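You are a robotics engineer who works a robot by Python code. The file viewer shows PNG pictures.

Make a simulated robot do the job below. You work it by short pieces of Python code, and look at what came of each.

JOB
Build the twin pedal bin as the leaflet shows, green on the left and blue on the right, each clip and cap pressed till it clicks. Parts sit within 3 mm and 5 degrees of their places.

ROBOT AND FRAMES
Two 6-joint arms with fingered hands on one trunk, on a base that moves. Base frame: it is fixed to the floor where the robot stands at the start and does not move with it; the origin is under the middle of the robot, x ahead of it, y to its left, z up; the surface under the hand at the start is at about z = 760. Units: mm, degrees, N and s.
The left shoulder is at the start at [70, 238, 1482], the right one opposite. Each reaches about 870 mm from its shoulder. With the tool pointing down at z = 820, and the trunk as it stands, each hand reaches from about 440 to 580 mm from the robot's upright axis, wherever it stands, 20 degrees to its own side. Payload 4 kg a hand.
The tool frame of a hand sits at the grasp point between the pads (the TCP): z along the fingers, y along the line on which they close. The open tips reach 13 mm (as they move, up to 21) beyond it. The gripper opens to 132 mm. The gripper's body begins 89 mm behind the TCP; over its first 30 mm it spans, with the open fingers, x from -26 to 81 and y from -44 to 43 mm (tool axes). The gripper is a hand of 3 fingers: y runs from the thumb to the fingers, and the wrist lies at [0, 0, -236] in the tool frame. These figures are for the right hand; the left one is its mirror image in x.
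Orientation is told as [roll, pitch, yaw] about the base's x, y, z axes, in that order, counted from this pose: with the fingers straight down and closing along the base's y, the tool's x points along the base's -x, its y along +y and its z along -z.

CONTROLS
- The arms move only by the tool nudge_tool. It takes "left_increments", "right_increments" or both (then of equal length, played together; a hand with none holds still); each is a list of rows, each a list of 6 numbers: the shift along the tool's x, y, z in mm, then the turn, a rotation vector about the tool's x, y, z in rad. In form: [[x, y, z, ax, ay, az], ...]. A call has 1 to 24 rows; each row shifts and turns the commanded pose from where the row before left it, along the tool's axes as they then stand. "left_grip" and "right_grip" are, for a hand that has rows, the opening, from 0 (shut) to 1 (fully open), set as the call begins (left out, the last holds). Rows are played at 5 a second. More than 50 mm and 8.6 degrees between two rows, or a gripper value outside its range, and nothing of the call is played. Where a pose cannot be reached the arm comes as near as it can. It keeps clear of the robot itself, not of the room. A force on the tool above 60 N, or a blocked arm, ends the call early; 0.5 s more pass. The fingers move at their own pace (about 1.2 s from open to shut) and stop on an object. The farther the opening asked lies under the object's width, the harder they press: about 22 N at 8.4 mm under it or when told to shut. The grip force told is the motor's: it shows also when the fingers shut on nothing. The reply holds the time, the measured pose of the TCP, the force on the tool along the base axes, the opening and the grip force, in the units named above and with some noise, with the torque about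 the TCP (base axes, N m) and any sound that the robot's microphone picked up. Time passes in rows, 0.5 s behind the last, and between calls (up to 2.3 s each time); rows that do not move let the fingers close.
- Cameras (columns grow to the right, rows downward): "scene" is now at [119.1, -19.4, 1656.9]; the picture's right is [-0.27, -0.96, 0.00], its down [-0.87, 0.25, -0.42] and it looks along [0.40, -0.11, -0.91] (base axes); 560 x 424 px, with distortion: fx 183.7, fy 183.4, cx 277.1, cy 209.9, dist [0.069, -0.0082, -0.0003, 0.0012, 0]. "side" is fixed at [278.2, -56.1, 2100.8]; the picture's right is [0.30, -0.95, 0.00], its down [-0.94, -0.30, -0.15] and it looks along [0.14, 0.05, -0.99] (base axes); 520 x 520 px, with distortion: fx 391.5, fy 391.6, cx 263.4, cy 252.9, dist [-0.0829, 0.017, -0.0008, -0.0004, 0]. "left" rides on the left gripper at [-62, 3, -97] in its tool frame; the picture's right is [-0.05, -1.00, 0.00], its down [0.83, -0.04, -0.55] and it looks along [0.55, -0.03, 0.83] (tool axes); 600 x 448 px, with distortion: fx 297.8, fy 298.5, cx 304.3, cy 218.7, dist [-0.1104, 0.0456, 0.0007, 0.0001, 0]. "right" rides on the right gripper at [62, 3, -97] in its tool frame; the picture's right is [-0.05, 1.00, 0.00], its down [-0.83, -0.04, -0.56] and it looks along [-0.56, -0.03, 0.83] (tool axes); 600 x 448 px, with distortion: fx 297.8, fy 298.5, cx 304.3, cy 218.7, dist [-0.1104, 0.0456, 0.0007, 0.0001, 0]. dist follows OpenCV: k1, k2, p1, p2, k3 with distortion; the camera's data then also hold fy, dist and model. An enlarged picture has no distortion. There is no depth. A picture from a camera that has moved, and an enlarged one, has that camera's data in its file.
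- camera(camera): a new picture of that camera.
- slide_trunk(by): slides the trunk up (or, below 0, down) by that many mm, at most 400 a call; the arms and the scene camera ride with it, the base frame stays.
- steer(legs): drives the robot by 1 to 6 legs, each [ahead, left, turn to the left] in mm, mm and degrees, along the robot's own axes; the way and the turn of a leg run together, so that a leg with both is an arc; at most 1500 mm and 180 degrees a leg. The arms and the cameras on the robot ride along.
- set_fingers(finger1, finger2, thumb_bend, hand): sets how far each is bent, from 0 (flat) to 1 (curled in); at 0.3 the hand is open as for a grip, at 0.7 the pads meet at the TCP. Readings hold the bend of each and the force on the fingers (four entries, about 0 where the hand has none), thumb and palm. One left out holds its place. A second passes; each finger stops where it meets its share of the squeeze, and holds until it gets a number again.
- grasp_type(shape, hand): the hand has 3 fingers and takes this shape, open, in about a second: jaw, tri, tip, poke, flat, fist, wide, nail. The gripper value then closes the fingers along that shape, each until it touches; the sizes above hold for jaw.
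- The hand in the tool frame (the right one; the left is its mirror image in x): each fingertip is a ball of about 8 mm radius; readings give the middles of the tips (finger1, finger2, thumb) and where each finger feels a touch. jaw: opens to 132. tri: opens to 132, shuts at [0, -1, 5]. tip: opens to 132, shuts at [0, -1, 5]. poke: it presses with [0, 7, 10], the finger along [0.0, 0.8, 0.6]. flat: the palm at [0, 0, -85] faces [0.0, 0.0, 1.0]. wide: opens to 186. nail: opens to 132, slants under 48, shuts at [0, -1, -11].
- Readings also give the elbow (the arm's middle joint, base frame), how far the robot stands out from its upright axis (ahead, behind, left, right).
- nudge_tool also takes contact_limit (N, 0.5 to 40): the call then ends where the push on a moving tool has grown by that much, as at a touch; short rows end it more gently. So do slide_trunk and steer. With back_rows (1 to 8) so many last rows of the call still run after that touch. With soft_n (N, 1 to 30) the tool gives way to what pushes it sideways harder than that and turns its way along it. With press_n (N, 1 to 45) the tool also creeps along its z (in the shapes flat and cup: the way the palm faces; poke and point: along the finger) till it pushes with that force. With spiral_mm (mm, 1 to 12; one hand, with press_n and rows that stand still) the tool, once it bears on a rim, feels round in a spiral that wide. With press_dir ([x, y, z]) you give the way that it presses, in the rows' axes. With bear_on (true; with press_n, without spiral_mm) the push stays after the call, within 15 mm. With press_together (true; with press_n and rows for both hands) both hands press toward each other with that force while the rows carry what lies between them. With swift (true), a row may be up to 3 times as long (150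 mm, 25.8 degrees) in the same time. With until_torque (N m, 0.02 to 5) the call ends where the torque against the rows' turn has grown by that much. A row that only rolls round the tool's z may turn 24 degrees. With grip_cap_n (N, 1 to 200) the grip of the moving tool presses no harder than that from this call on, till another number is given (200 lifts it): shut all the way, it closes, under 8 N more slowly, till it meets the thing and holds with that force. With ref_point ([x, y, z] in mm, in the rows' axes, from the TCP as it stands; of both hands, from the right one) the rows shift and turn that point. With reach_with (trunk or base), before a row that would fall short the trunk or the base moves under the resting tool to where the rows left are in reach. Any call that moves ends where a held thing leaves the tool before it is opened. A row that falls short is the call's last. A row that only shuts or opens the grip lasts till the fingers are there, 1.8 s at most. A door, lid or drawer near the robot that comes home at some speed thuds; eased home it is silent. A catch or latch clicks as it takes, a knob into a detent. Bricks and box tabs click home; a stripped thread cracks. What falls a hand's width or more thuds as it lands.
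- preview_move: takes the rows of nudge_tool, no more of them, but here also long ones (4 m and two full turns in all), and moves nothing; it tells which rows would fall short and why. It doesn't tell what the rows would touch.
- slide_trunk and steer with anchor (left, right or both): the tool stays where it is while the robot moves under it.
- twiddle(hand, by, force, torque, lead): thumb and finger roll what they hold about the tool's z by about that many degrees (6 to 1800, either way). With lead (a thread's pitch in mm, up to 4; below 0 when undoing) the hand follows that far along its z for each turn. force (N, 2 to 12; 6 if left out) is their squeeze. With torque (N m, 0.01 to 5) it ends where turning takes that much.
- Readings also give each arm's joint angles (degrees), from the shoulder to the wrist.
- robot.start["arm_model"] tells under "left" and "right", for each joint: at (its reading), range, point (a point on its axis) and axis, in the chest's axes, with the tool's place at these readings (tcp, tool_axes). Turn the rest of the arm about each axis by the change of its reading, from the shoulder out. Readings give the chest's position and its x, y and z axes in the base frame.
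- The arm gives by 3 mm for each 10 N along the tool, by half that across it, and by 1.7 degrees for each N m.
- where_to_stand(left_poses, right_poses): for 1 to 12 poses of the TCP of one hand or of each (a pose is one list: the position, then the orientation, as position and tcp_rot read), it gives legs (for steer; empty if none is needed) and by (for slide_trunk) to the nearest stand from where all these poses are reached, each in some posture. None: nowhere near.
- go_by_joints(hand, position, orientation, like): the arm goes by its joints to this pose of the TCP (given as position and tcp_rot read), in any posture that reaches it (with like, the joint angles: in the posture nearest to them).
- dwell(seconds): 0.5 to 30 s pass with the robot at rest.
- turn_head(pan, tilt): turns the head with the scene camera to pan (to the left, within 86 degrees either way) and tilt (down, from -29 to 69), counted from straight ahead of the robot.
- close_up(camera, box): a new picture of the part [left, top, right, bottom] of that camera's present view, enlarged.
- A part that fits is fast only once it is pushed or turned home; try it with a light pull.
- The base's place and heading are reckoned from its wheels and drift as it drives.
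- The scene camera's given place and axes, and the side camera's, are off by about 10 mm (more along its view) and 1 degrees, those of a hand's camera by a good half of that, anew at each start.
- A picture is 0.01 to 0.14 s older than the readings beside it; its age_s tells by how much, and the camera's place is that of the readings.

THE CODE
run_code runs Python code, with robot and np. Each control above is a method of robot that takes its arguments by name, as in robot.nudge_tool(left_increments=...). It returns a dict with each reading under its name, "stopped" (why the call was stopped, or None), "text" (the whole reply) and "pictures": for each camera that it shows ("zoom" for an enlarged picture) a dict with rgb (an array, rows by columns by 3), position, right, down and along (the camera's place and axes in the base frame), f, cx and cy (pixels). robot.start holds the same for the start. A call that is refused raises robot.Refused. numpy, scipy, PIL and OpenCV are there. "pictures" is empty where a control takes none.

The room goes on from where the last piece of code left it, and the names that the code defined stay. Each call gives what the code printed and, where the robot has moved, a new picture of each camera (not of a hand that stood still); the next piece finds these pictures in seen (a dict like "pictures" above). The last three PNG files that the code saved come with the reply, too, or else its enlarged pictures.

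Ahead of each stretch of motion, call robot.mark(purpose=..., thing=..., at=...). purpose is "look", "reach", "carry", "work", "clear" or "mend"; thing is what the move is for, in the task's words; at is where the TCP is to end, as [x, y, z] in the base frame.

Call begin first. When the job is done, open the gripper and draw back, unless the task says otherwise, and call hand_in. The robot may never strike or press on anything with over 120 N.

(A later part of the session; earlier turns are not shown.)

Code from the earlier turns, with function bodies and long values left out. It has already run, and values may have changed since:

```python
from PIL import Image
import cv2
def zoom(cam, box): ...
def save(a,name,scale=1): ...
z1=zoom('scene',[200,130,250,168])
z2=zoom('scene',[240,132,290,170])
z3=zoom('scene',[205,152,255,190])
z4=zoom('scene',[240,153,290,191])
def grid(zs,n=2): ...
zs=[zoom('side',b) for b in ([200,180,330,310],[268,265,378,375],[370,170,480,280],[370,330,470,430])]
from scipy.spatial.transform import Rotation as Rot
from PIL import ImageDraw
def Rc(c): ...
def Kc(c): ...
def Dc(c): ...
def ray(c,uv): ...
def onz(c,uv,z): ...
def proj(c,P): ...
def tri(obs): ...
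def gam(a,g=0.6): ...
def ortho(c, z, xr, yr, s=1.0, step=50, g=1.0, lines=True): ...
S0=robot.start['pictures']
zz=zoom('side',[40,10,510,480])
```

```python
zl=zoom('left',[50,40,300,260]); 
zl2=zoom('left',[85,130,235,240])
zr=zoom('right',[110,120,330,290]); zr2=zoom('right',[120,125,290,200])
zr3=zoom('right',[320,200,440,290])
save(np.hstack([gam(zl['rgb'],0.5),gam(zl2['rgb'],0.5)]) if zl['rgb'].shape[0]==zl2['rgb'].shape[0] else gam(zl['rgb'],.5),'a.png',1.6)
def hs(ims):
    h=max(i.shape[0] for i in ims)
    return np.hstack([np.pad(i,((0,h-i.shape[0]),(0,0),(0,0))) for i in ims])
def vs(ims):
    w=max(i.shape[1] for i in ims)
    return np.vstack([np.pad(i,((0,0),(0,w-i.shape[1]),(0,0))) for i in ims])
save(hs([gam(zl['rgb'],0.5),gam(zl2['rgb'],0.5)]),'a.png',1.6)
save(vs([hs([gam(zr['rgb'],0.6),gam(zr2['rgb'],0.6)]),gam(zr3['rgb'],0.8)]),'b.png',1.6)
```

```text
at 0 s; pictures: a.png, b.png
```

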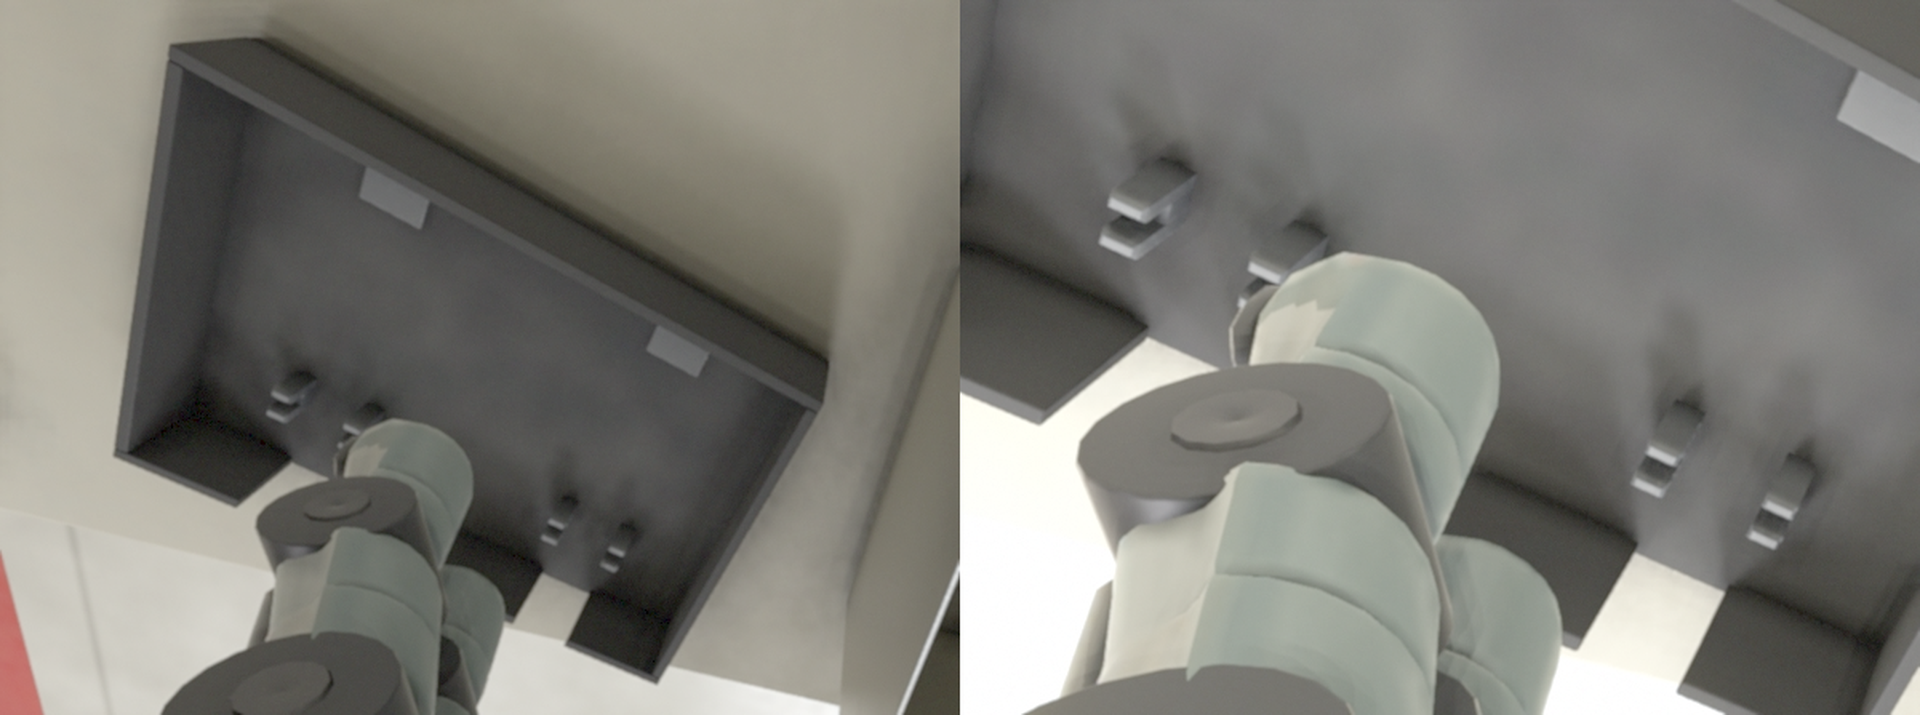

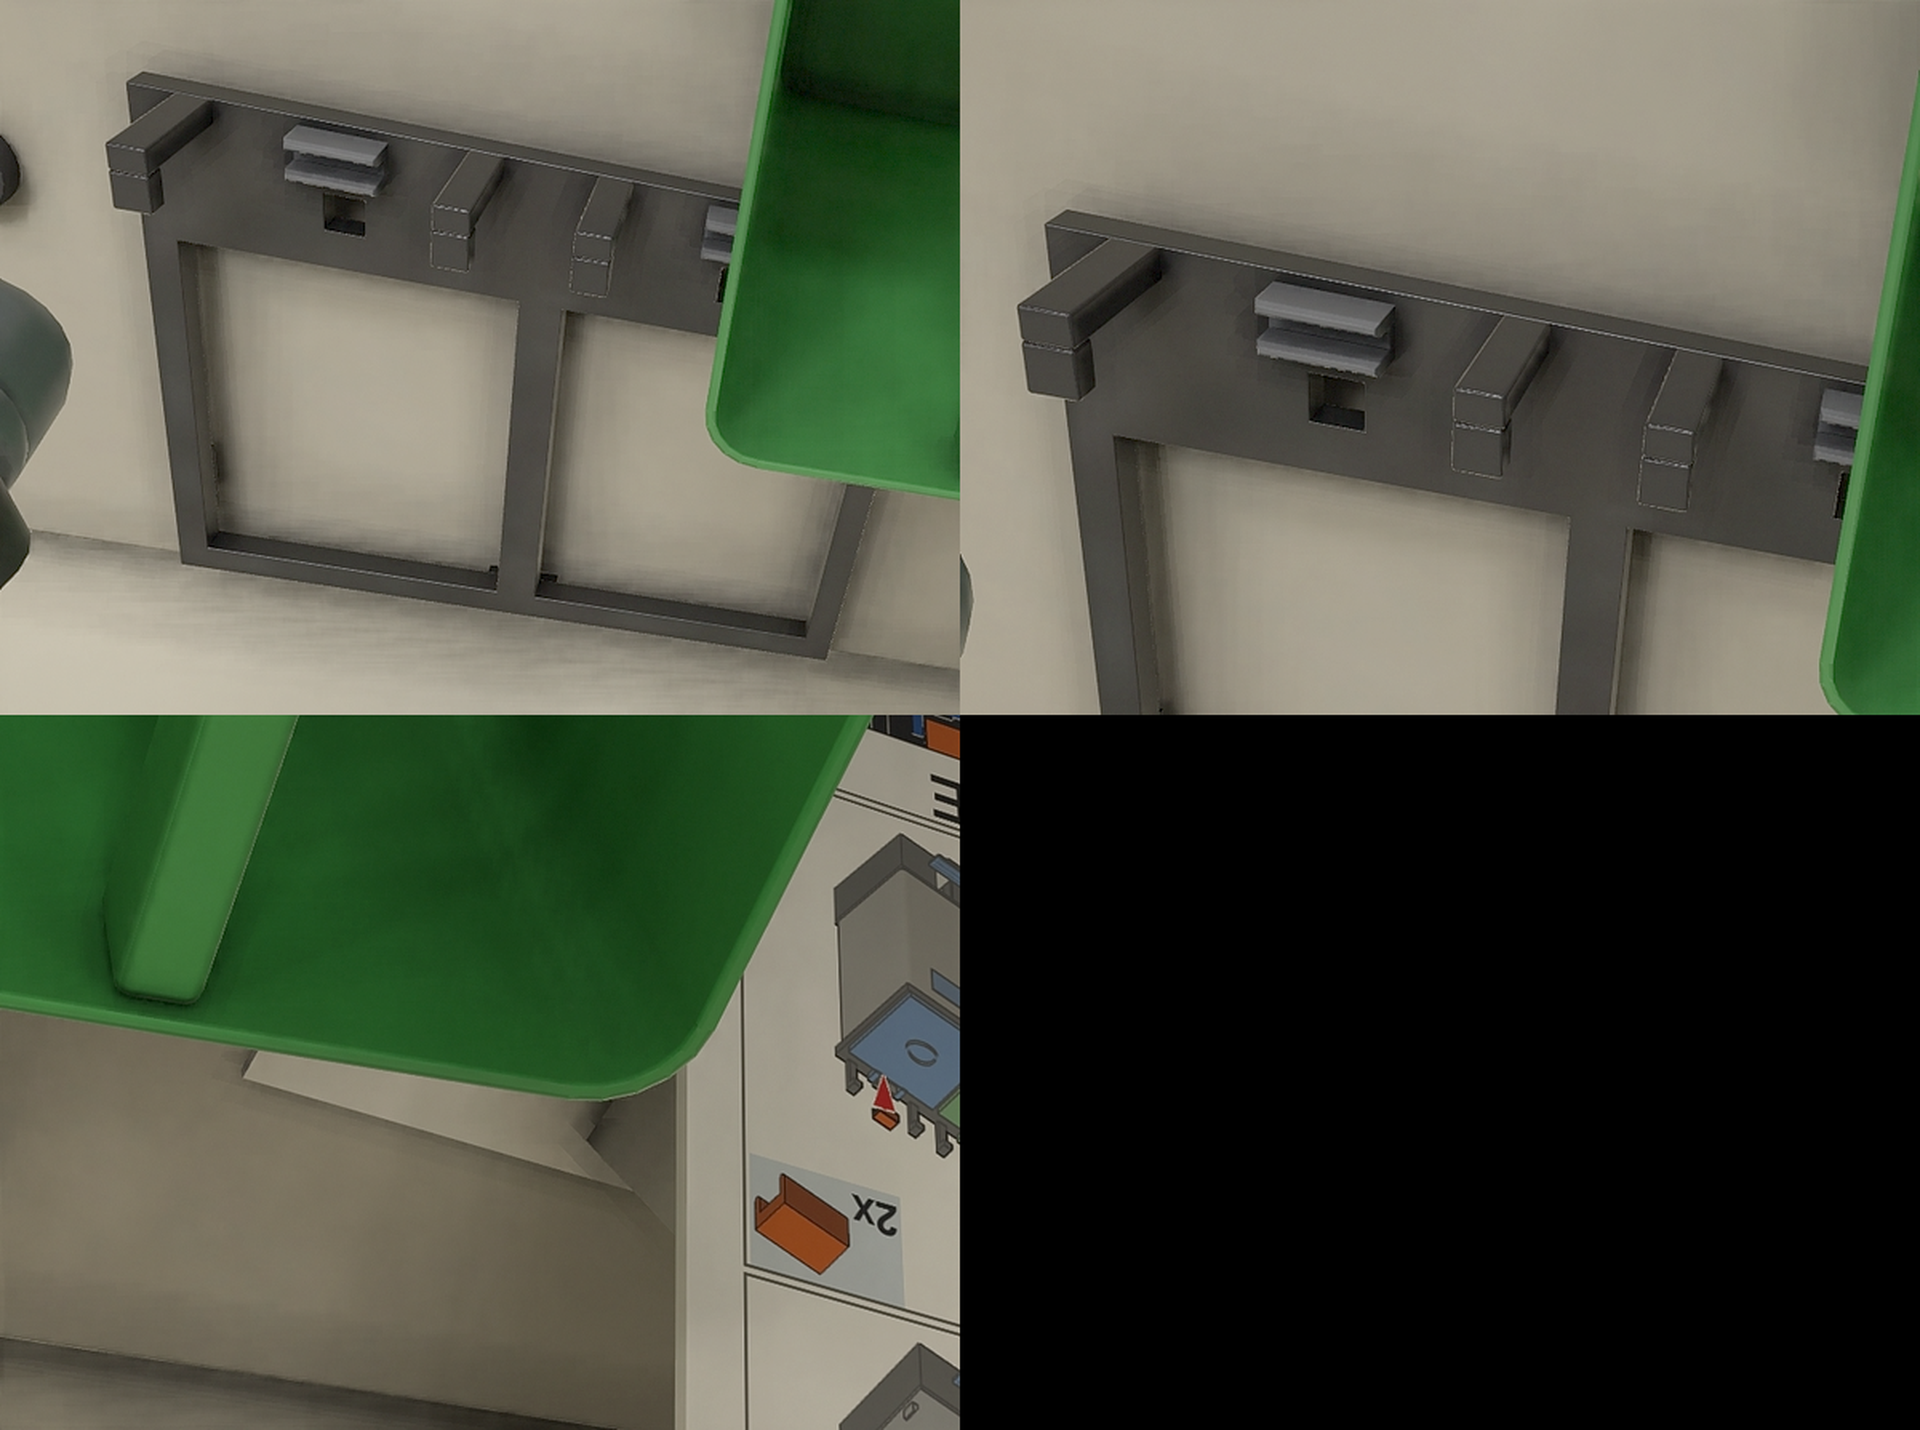

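```python
zs1=zoom('scene',[270,135,410,265]); zs2=zoom('scene',[70,140,230,280]); zs3=zoom('scene',[200,175,310,265]); zs4=zoom('scene',[320,190,390,250])
save(vs([hs([gam(zs1['rgb'],.7),gam(zs2['rgb'],.7)]),hs([gam(zs3['rgb'],.7),gam(zs4['rgb'],.7)])]),'a.png',1.6)
zl3=zoom('left',[270,50,600,360])
save(gam(zl3['rgb'],.6),'b.png',2)
```

```text
at 0 s; pictures: a.png, b.png
```

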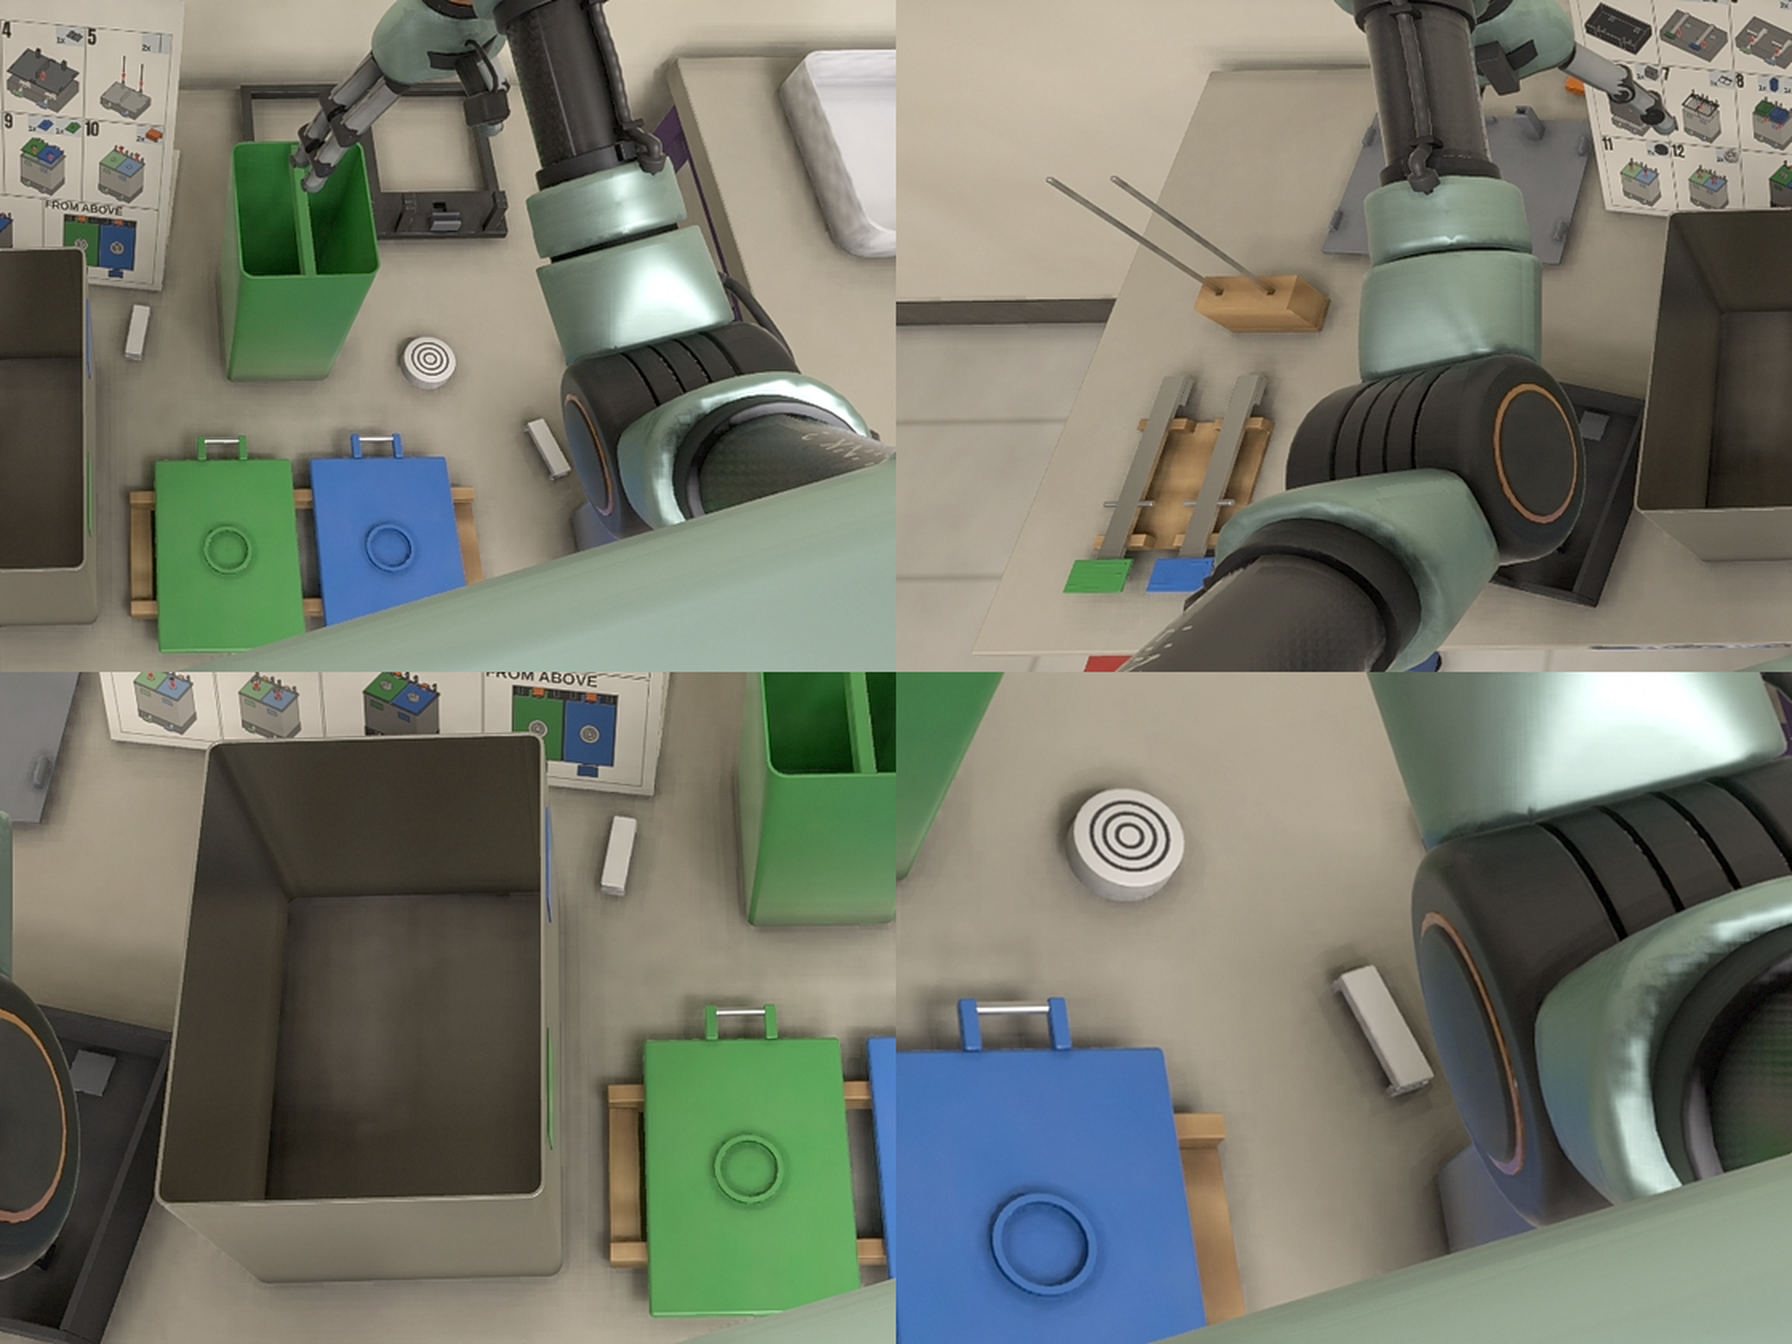

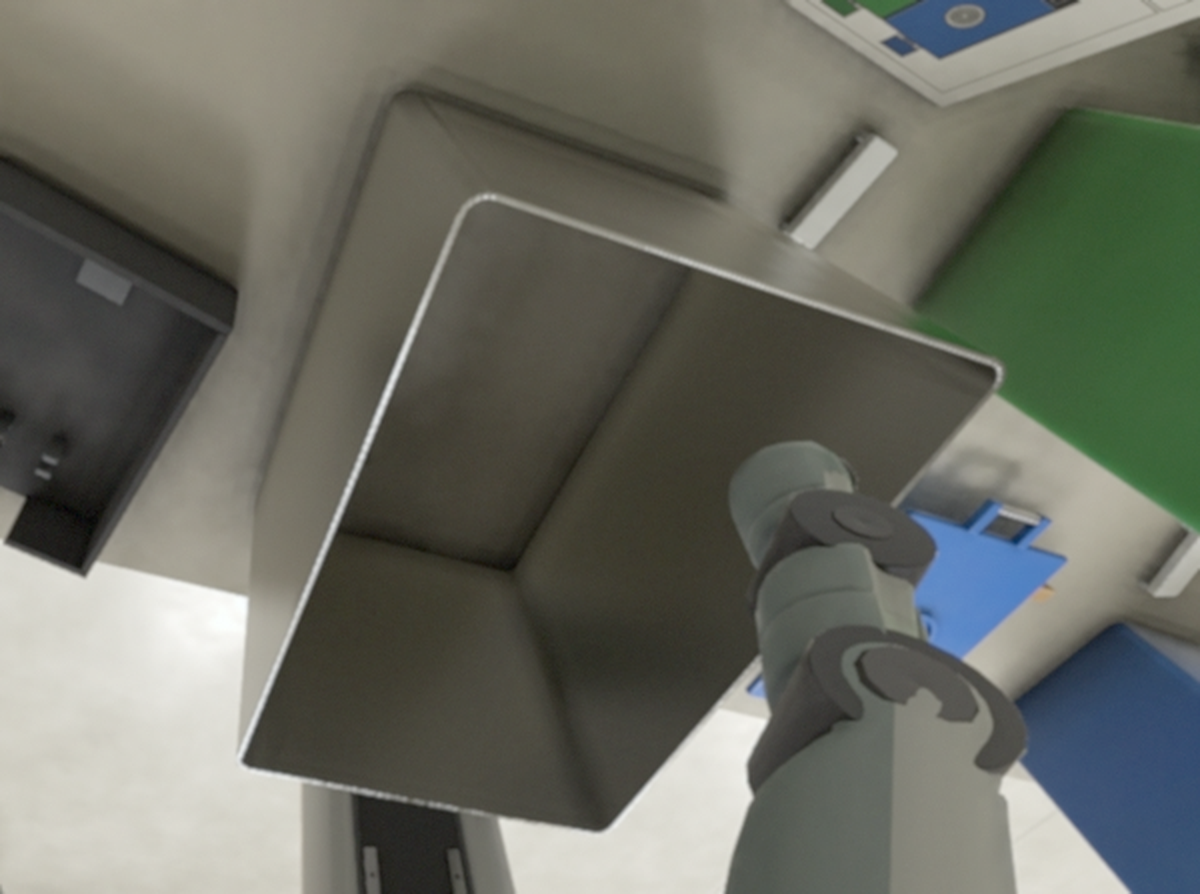

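```python
import time
AM=robot.start['arm_model']
R0=np.diag([-1.,1.,-1.])
def rpy2R(rpy): return Rot.from_euler('xyz',rpy,degrees=True).as_matrix()@R0
def R2rpy(R): return Rot.from_matrix(R@R0.T).as_euler('xyz',degrees=True)
def axR(a,t):
    K=np.array([[0,-a[2],a[1]],[a[2],0,-a[0]],[-a[1],a[0],0]])
    return np.eye(3)+np.sin(t)*K+(1-np.cos(t))*K@K
JI=[0,1,3,4,5,6]
ARM={}
for h in AM:
    m=AM[h]
    ARM[h]=dict(at=np.array(m['at']),rng=np.array(m['range']),pt=np.array(m['point']),ax=np.array([np.array(a)/(np.linalg.norm(a) or 1) for a in m['axis']]),tcp=np.array(m['tcp']),T=np.array(m['tool_axes']).T)
def fk(h,q,full=False):
    m=ARM[h];R=np.eye(3);t=np.zeros(3);pts=[];axs=[]
    for i in JI:
        pts.append(R@m['pt'][i]+t);axs.append(R@m['ax'][i])
        Ri=axR(m['ax'][i],np.radians(q[i]-m['at'][i]))
        t=t+R@(m['pt'][i]-Ri@m['pt'][i]);R=R@Ri
    p=R@m['tcp']+t;Rt=R@m['T']
    return (p,Rt,np.array(pts),np.array(axs)) if full else (p,Rt)
def ik(h,p,R,q0,it=60,lim=True):
    q=np.array(q0,float).copy();m=ARM[h]
    for k in range(it):
        pp,RR,pts,axs=fk(h,q,True)
        e=np.r_[p-pp,300*Rot.from_matrix(R@RR.T).as_rotvec()]
        if np.linalg.norm(e)<0.05: break
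        J=np.vstack([np.cross(axs,pp-pts).T,300*axs.T])
        dq=np.linalg.solve(J.T@J+25*np.eye(6),J.T@e)
        s=np.abs(dq).max()
        if s>0.3: dq*=0.3/s
        q[JI]+=np.degrees(dq)
        if lim: q=np.clip(q,m['rng'][:,0],m['rng'][:,1])
    return q,np.linalg.norm(e)
for h in ARM:
    print(h,fk(h,[0,0,0,0,0,0,0],True))
# reach map, tool straight down, chest frame
h='left'
for z in (780,900,1050,1150,1250,1300):
    print('z',z)
    for y in (-100,0,100,200,300,400,500,600):
        row=''
        for x in range(200,760,40):
            q,e=ik(h,np.array([x-5.5,y+1,z-1490.]),R0,ARM[h]['at'])
            row+= ('%5d'%q[5] if e<1 else '    .')
        print('%5d'%y,row)
print('     ',''.join('%5d'%x for x in range(200,760,40)))
```

```text
left (array([  68.27,  237.99, -871.92]), array([[-0.,  1.,  0.],
       [ 1.,  0., -0.],
       [-0.,  0., -1.]]), array([[  65.5 ,  168.9 ,    0.5 ],
       [  65.53,  238.7 ,    0.49],
       [  96.49,  238.5 , -319.98],
       [  66.82,  238.47, -420.98],
       [  67.55,  238.27, -635.52],
       [  67.66,  238.16, -690.52]]), array([[ 0., -1.,  0.],
       [ 1.,  0.,  0.],
       [ 0., -1.,  0.],
       [-0.,  0.,  1.],
       [-0., -1.,  0.],
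       [-0.,  0.,  1.]]))
right (array([  68.12, -237.29, -871.65]), array([[ 0.,  1.,  0.],
       [ 1., -0., -0.],
       [-0.,  0., -1.]]), array([[  65.5 , -166.8 ,    0.8 ],
       [  65.48, -236.6 ,    0.8 ],
       [  96.36, -236.84, -319.65],
       [  66.76, -236.89, -420.75],
       [  67.42, -237.14, -635.25],
       [  67.62, -237.14, -690.25]]), array([[ 0., -1.,  0.],
       [-1., -0., -0.],
       [ 0., -1.,  0.],
       [ 0., -0., -1.],
       [-0., -1.,  0.],
       [ 0., -0., -1.]]))
z 780
 -100     .    .    .    .    .    .    .    .    .    .    .    .    .    .
    0     .    .    .    .    .    .    .    .    .    .    .    .    .    .
  100   -56  -59  -61  -63  -63  -62  -59    .    .    .    .    .    .    .
  200   -60  -63  -65  -66  -66  -65  -63  -57    .    .    .    .    .    .
  300   -59  -62  -64  -65  -66  -65  -62  -56    .    .    .    .    .    .
  400   -54  -58  -60  -61  -62  -61  -57    .    .    .    .    .    .    .
  500   -49  -52  -55  -56  -56  -52    .    .    .    .    .    .    .    .
  600   -46  -48  -49    .    .    .    .    .    .    .    .    .    .    .
z 900
 -100     .    .    .    .    .    .    .    .    .    .    .    .    .    .
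    0     .    .    .    .    .    .    .    .    .    .    .    .    .    .
  100     .    .    .    .    .  -84  -84  -83  -80  -74    .    .    .    .
  200   -78  -82  -85  -87  -88  -89  -88  -86  -83  -78  -65    .    .    .
  300   -77  -81  -84  -86  -88  -88  -87  -86  -83  -77  -60    .    .    .
  400   -63  -69  -74  -78  -81  -83  -83  -82  -79  -72    .    .    .    .
  500   -48  -56  -64  -69  -74  -76  -77  -75  -69    .    .    .    .    .
  600   -43  -52  -59  -65  -69  -70  -68    .    .    .    .    .    .    .
z 1050
 -100     .    .    .    .    .    .    .    .    .    .    .    .    .    .
    0     .    .    .    .    .    .    .    .    .    .    .    .    .    .
  100     .    .    .    .    .    .    .    . -106 -103  -98  -90    .    .
  200     .    . -111 -114    .    . -114 -113 -110 -106 -101  -94    .    .
  300     .  -97 -105 -110 -112 -114 -113 -112 -109 -106 -101  -93    .    .
  400     .    .    .  -80  -93 -101 -104 -105 -104 -102  -97  -87    .    .
  500     .    .    .    .  -73  -88  -95  -98  -98  -95  -87    .    .    .
  600     .    .    .    .  -68  -83  -89  -91  -89    .    .    .    .    .
z 1150
 -100     .    .    .    .    .    .    .    .    .    .    .    .    .    .
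    0     .    .    .    .    .    .    .    .    .    .    .    .    .    .
  100     .    .    .    .    .    .    .    .    .    . -113 -106  -93    .
  200     .    .    .    .    .    .    .    .    .    .    . -110 -100    .
  300     .    .    .    .    .    .    .    .    .    .    . -109  -99    .
  400     .    .    .    .  -83 -108    .    .    .    . -112 -105  -86    .
  500     .    .    .    .    .  -82 -103 -110 -111 -109 -104  -91    .    .
  600     .    .    .    .    .  -76  -98 -104 -104  -99    .    .    .    .
z 1250
 -100     .    .    .    .    .    .    .    .    .    .    .    .    .    .
    0     .    .    .    .    .    .    .    .    .    .    .    .    .    .
  100     .    .    .    .    .    .    .    .    .    .    .    . -107    .
  200     .    .    .    .    .    .    .    .    .    .    .    . -112    .
  300     .    .    .    .    .    .    .    .    .    .    .    . -111    .
  400     .    .    .    .    .    .    .    .    .    .    .    . -104    .
  500     .    .    .    .    .    . -114    .    .    .    . -106    .    .
  600     .    .    .    .    .    . -109    .    . -111    .    .    .    .
z 1300
 -100     .    .    .    .    .    .    .    .    .    .    .    .    .    .
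    0     .    .    .    .    .    .    .    .    .    .    .    .    .    .
  100     .    .    .    .    .    .    .    .    .    .    .    . -111    .
  200     .    .    .    .    .    .    .    .    .    .    .    .    .    .
  300     .    .    .    .    .    .    .    .    .    .    .    .    .    .
  400     .    .    .    .    .    .    .    .    .    .    .    . -108    .
  500     .    .    .    .    .    .    .    .    .    .    . -110    .    .
  600     .    .    .    .    .    .    .    .    .    .    .    .    .    .
        200  240  280  320  360  400  440  480  520  560  600  640  680  720
at 0 s; pictures: none, as the robot has not moved
```

```python
SH={}
def sheet(name,cams,n=2,w=840,g=0.6,over=None):
    tiles=[];reg=[]
    for i,c in enumerate(cams):
        gg=g[i] if isinstance(g,(list,tuple)) else g
        s=w/c['rgb'].shape[1]
        im=Image.fromarray(gam(c['rgb'],gg)).resize((w,int(round(c['rgb'].shape[0]*s))),Image.BICUBIC)
        if over:
            d=ImageDraw.Draw(im,'RGBA')
            for item in over:
                P,col=item[0],item[1]
                uv=(proj(c,P)+0.5)*s-0.5
                if len(item)>2 or len(uv)==1:
                    for u,v in uv: d.line([(u-4,v),(u+4,v)],fill=col);d.line([(u,v-4),(u,v+4)],fill=col)
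                elif (uv>-5000).all(): d.line([tuple(p) for p in uv],fill=col)
        tiles.append(np.array(im));reg.append([c,s])
    rows=[];y=0
    for i in range(0,len(tiles),n):
        for j,t in enumerate(tiles[i:i+n]): reg[i+j]+=[j*w,y,t.shape[1],t.shape[0]]
        rows.append(hs(tiles[i:i+n]));y+=rows[-1].shape[0]
    SH[name]=reg
    save(vs(rows),name+'.png')
def pk(name,x,y):
    for c,s,x0,y0,w,h in SH[name]:
        if x0<=x<x0+w and y0<=y<y0+h: return c,((x-x0+0.5)/s-0.5,(y-y0+0.5)/s-0.5)
def T(name,*pts): return tri([pk(name,*p) for p in pts])
def Z(name,x,y,z): return onz(*pk(name,x,y),z)
CUR={k:v for k,v in S0.items()}
def zat(cam,P,half):
    # enlarged picture round the point P, half = half width in mm at that point
    c=robot.camera(camera=cam)['pictures'][cam]
    uv=proj(c,P)[0]; dist=(np.array(P)-c['position'])@c['along']
    hp=half/dist*c['f']; H,W=c['rgb'].shape[:2]; hv=hp*H/W
    box=[max(0,uv[0]-hp),max(0,uv[1]-hv),min(W,uv[0]+hp),min(H,uv[1]+hv)]
    z=zoom(cam,[int(round(b)) for b in box]); z['cam']=cam
    return z
c1=zat('side',[505,335,790],200); c2=zat('left',[505,335,790],200)
c3=zat('side',[600,650,790],150); c4=zat('scene',[600,650,790],230)
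sheet('a',[c1,c2,c3,c4],g=[.45,.5,.8,.8])
c5=zat('side',[770,590,880],160); c6=zat('scene',[770,590,880],260)
c7=zat('side',[870,340,780],200); c8=zat('scene',[870,340,780],220)
sheet('b',[c5,c6,c7,c8],g=.8)
```

```text
at 0 s; pictures: a.png, b.png
```

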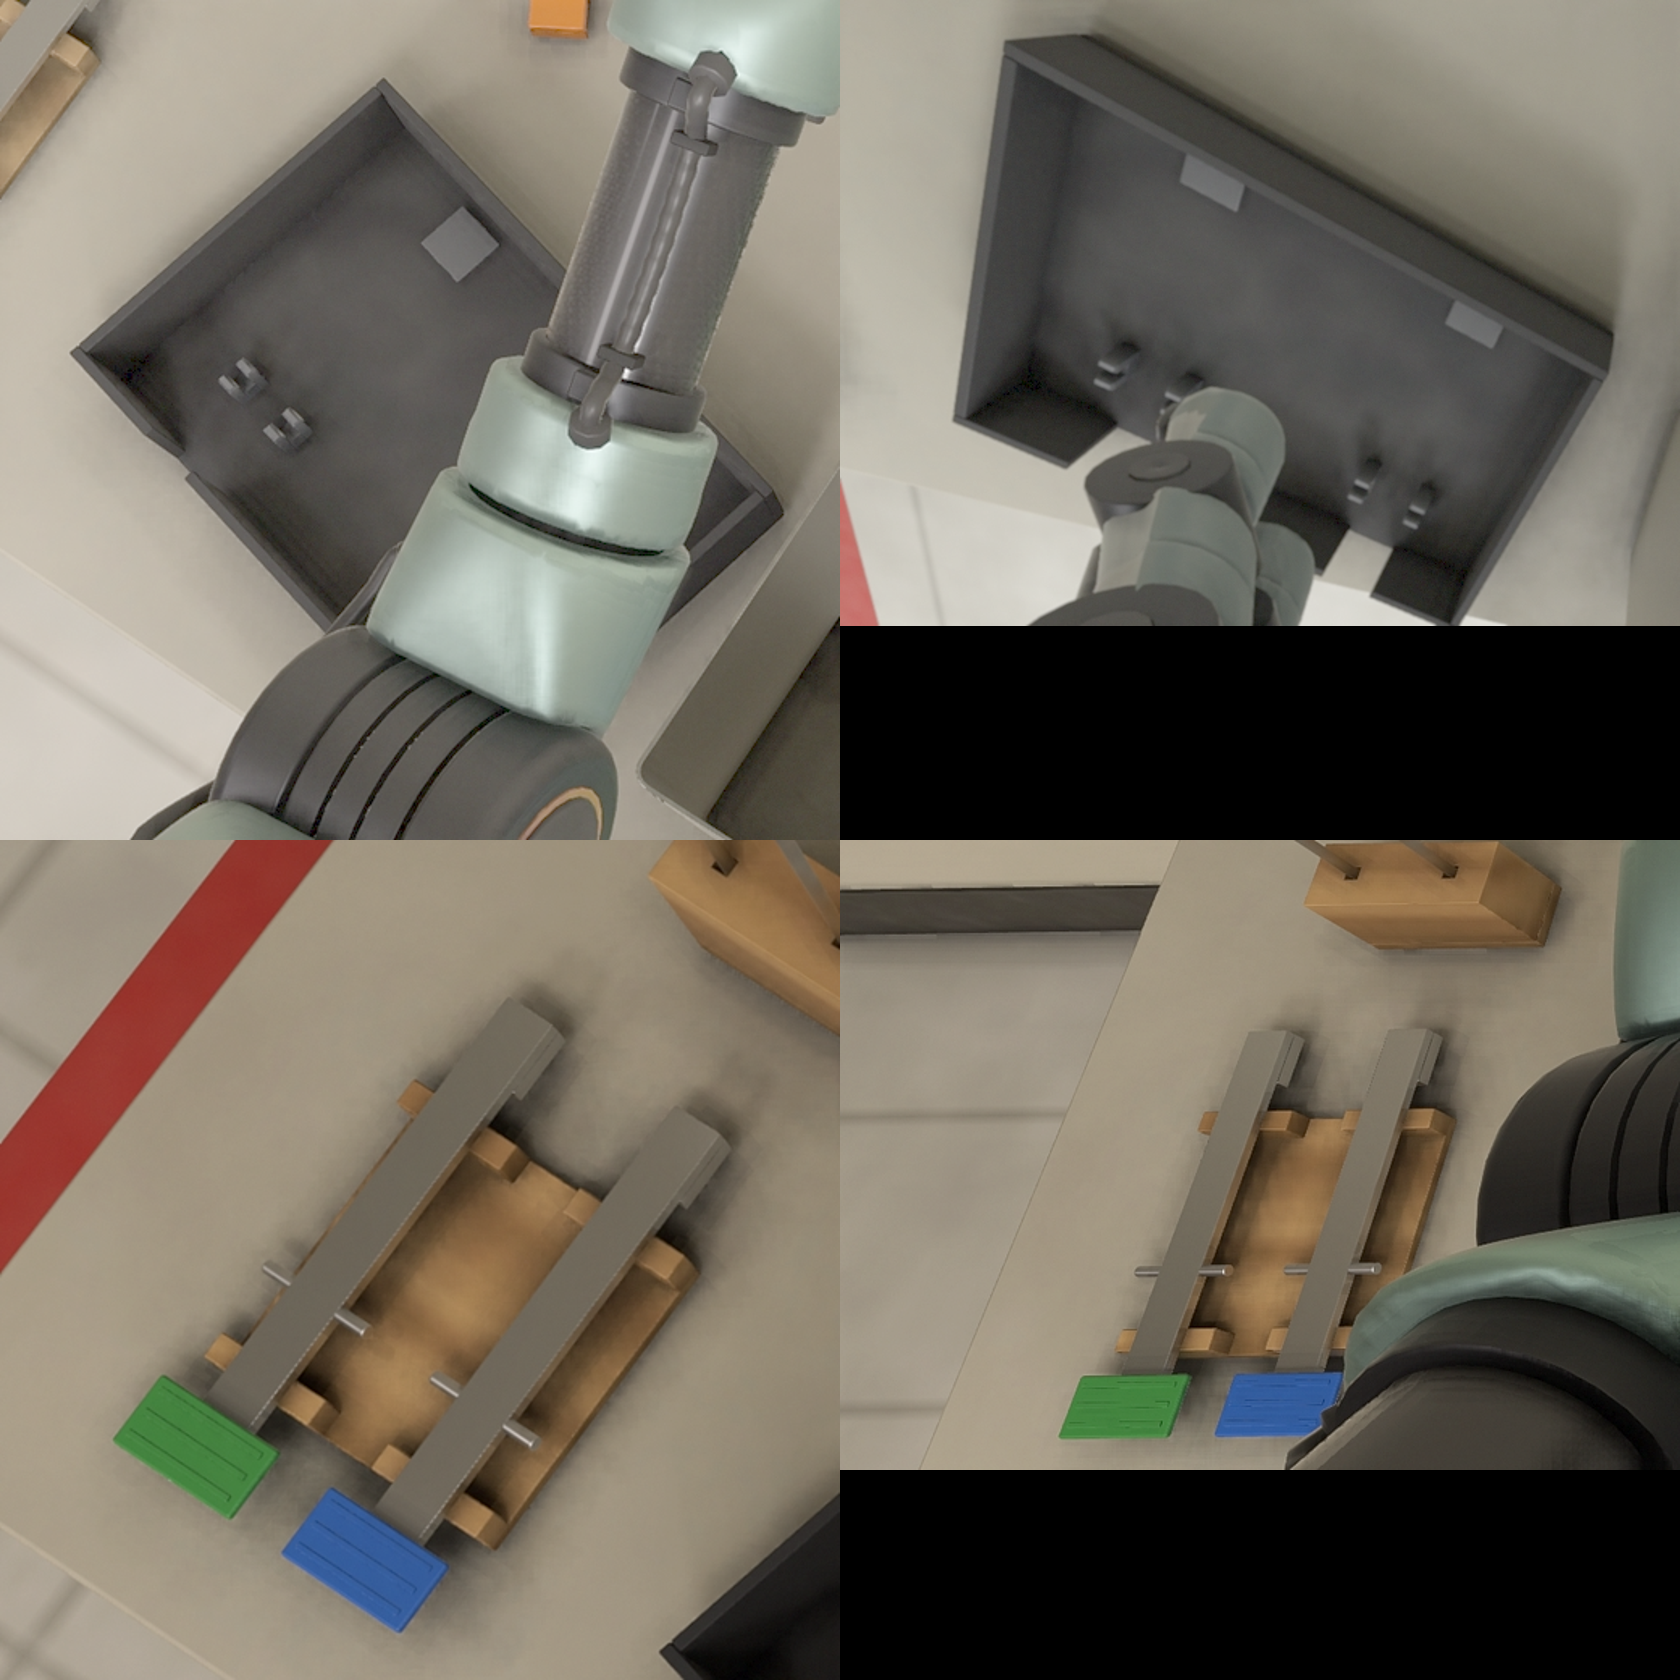

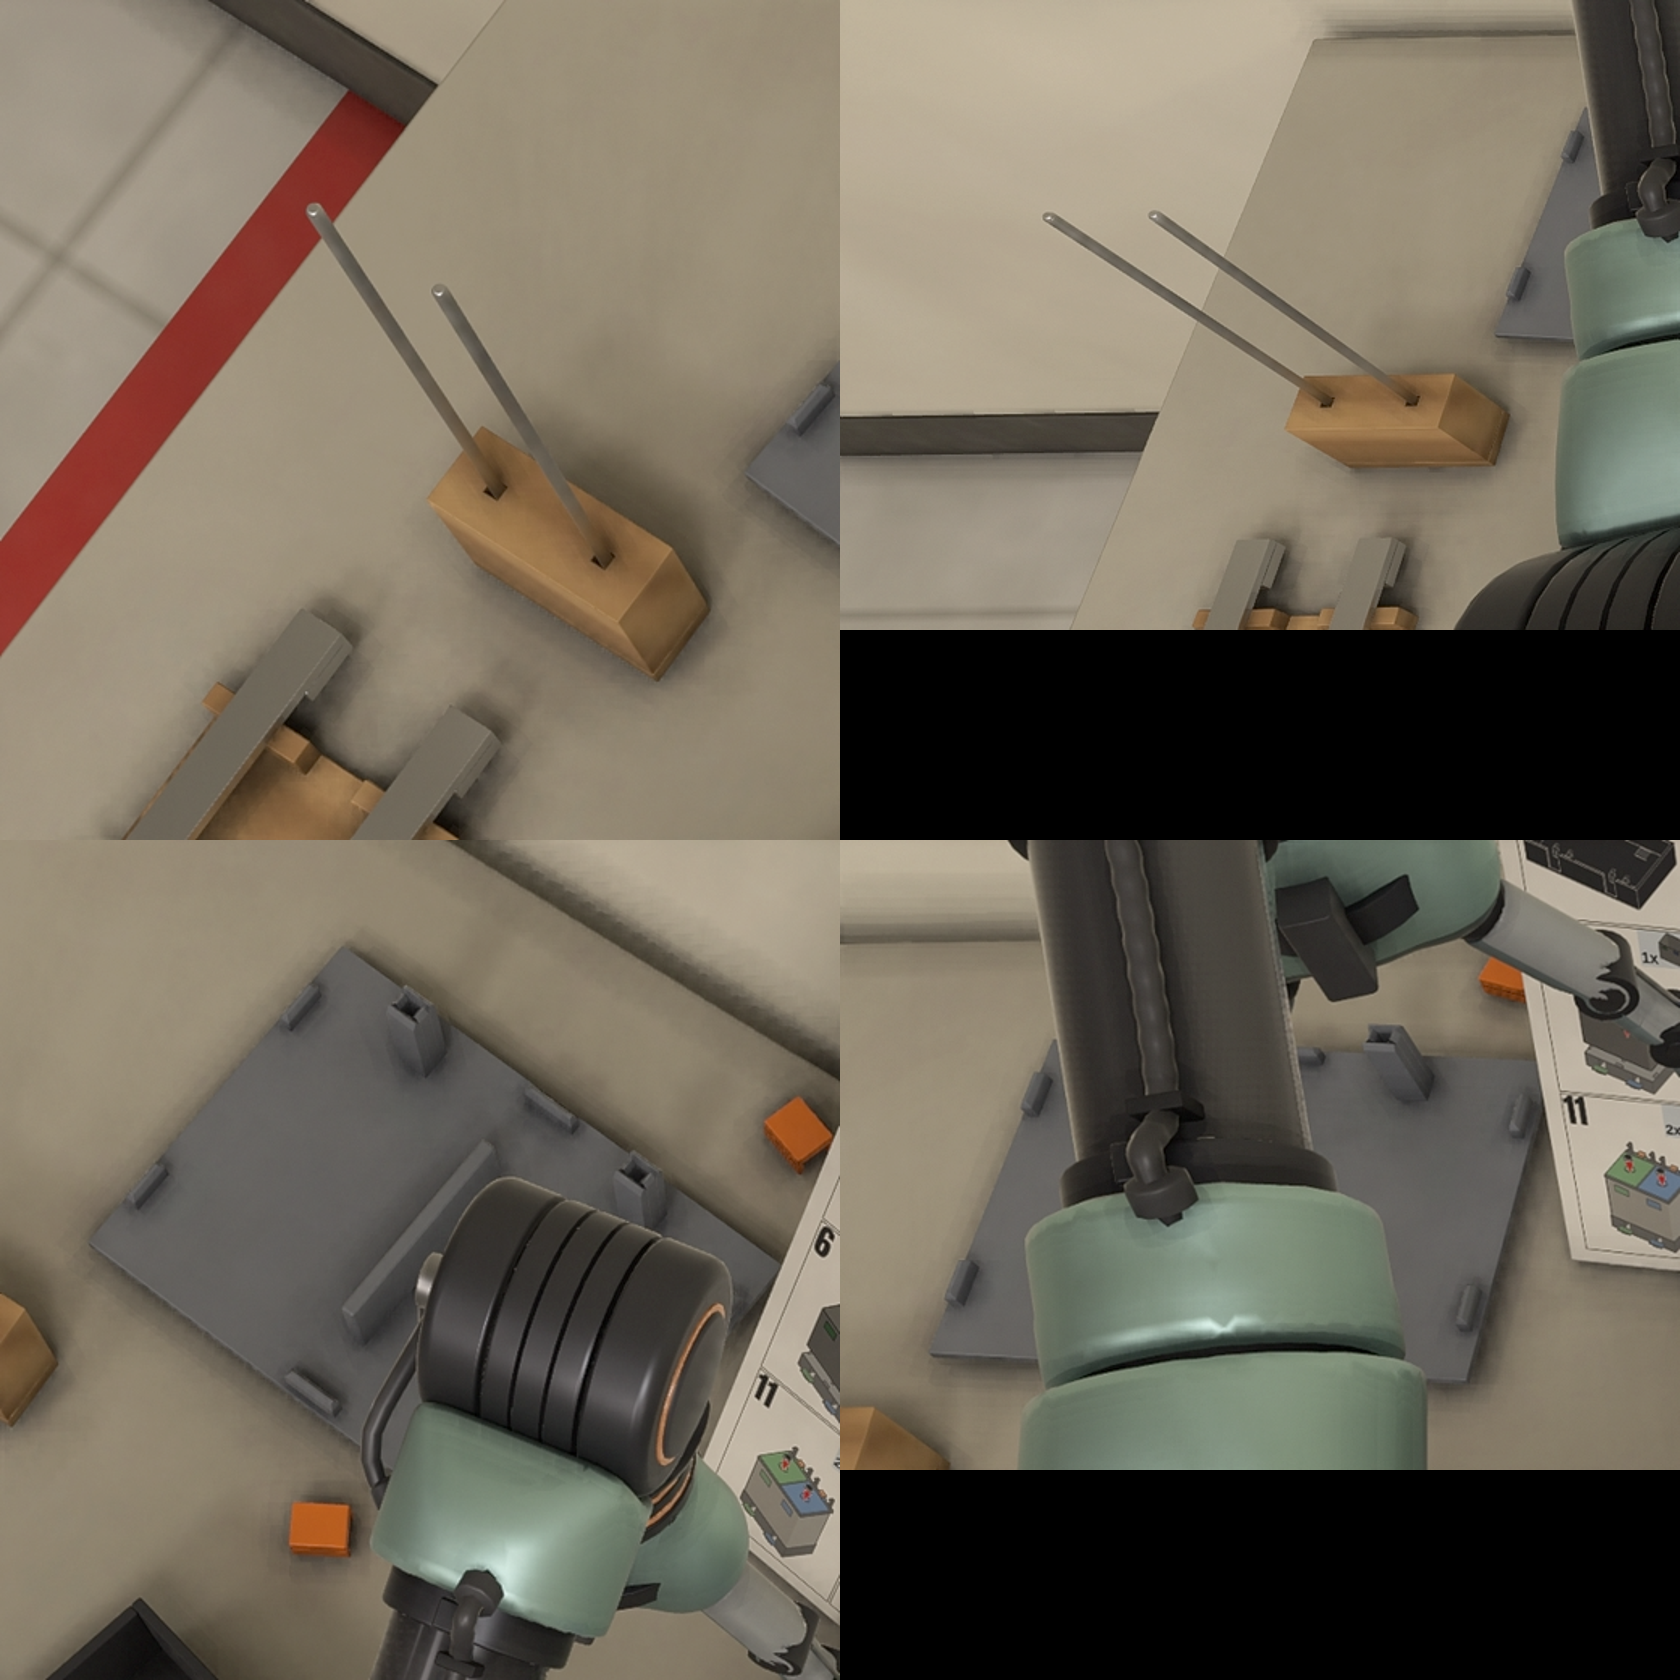

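```python
for k in ('a','b'): SH[k+'0']=SH[k]
c1=zat('side',[600,-470,780],280); c2=zat('scene',[600,-450,780],380); c3=zoom('right',[20,0,500,300]); c3['cam']='right'
c4=zat('side',[450,-120,860],300)
sheet('a',[c1,c2,c3,c4],g=.7)
c5=zat('scene',[450,-120,860],380); c6=zoom('left',[270,0,600,350]); c6['cam']='left'
sheet('b',[c5,c6],g=.7)
for k in ('a','b'): SH[k+'1']=SH[k]
```

```text
at 0 s; pictures: a.png, b.png
```

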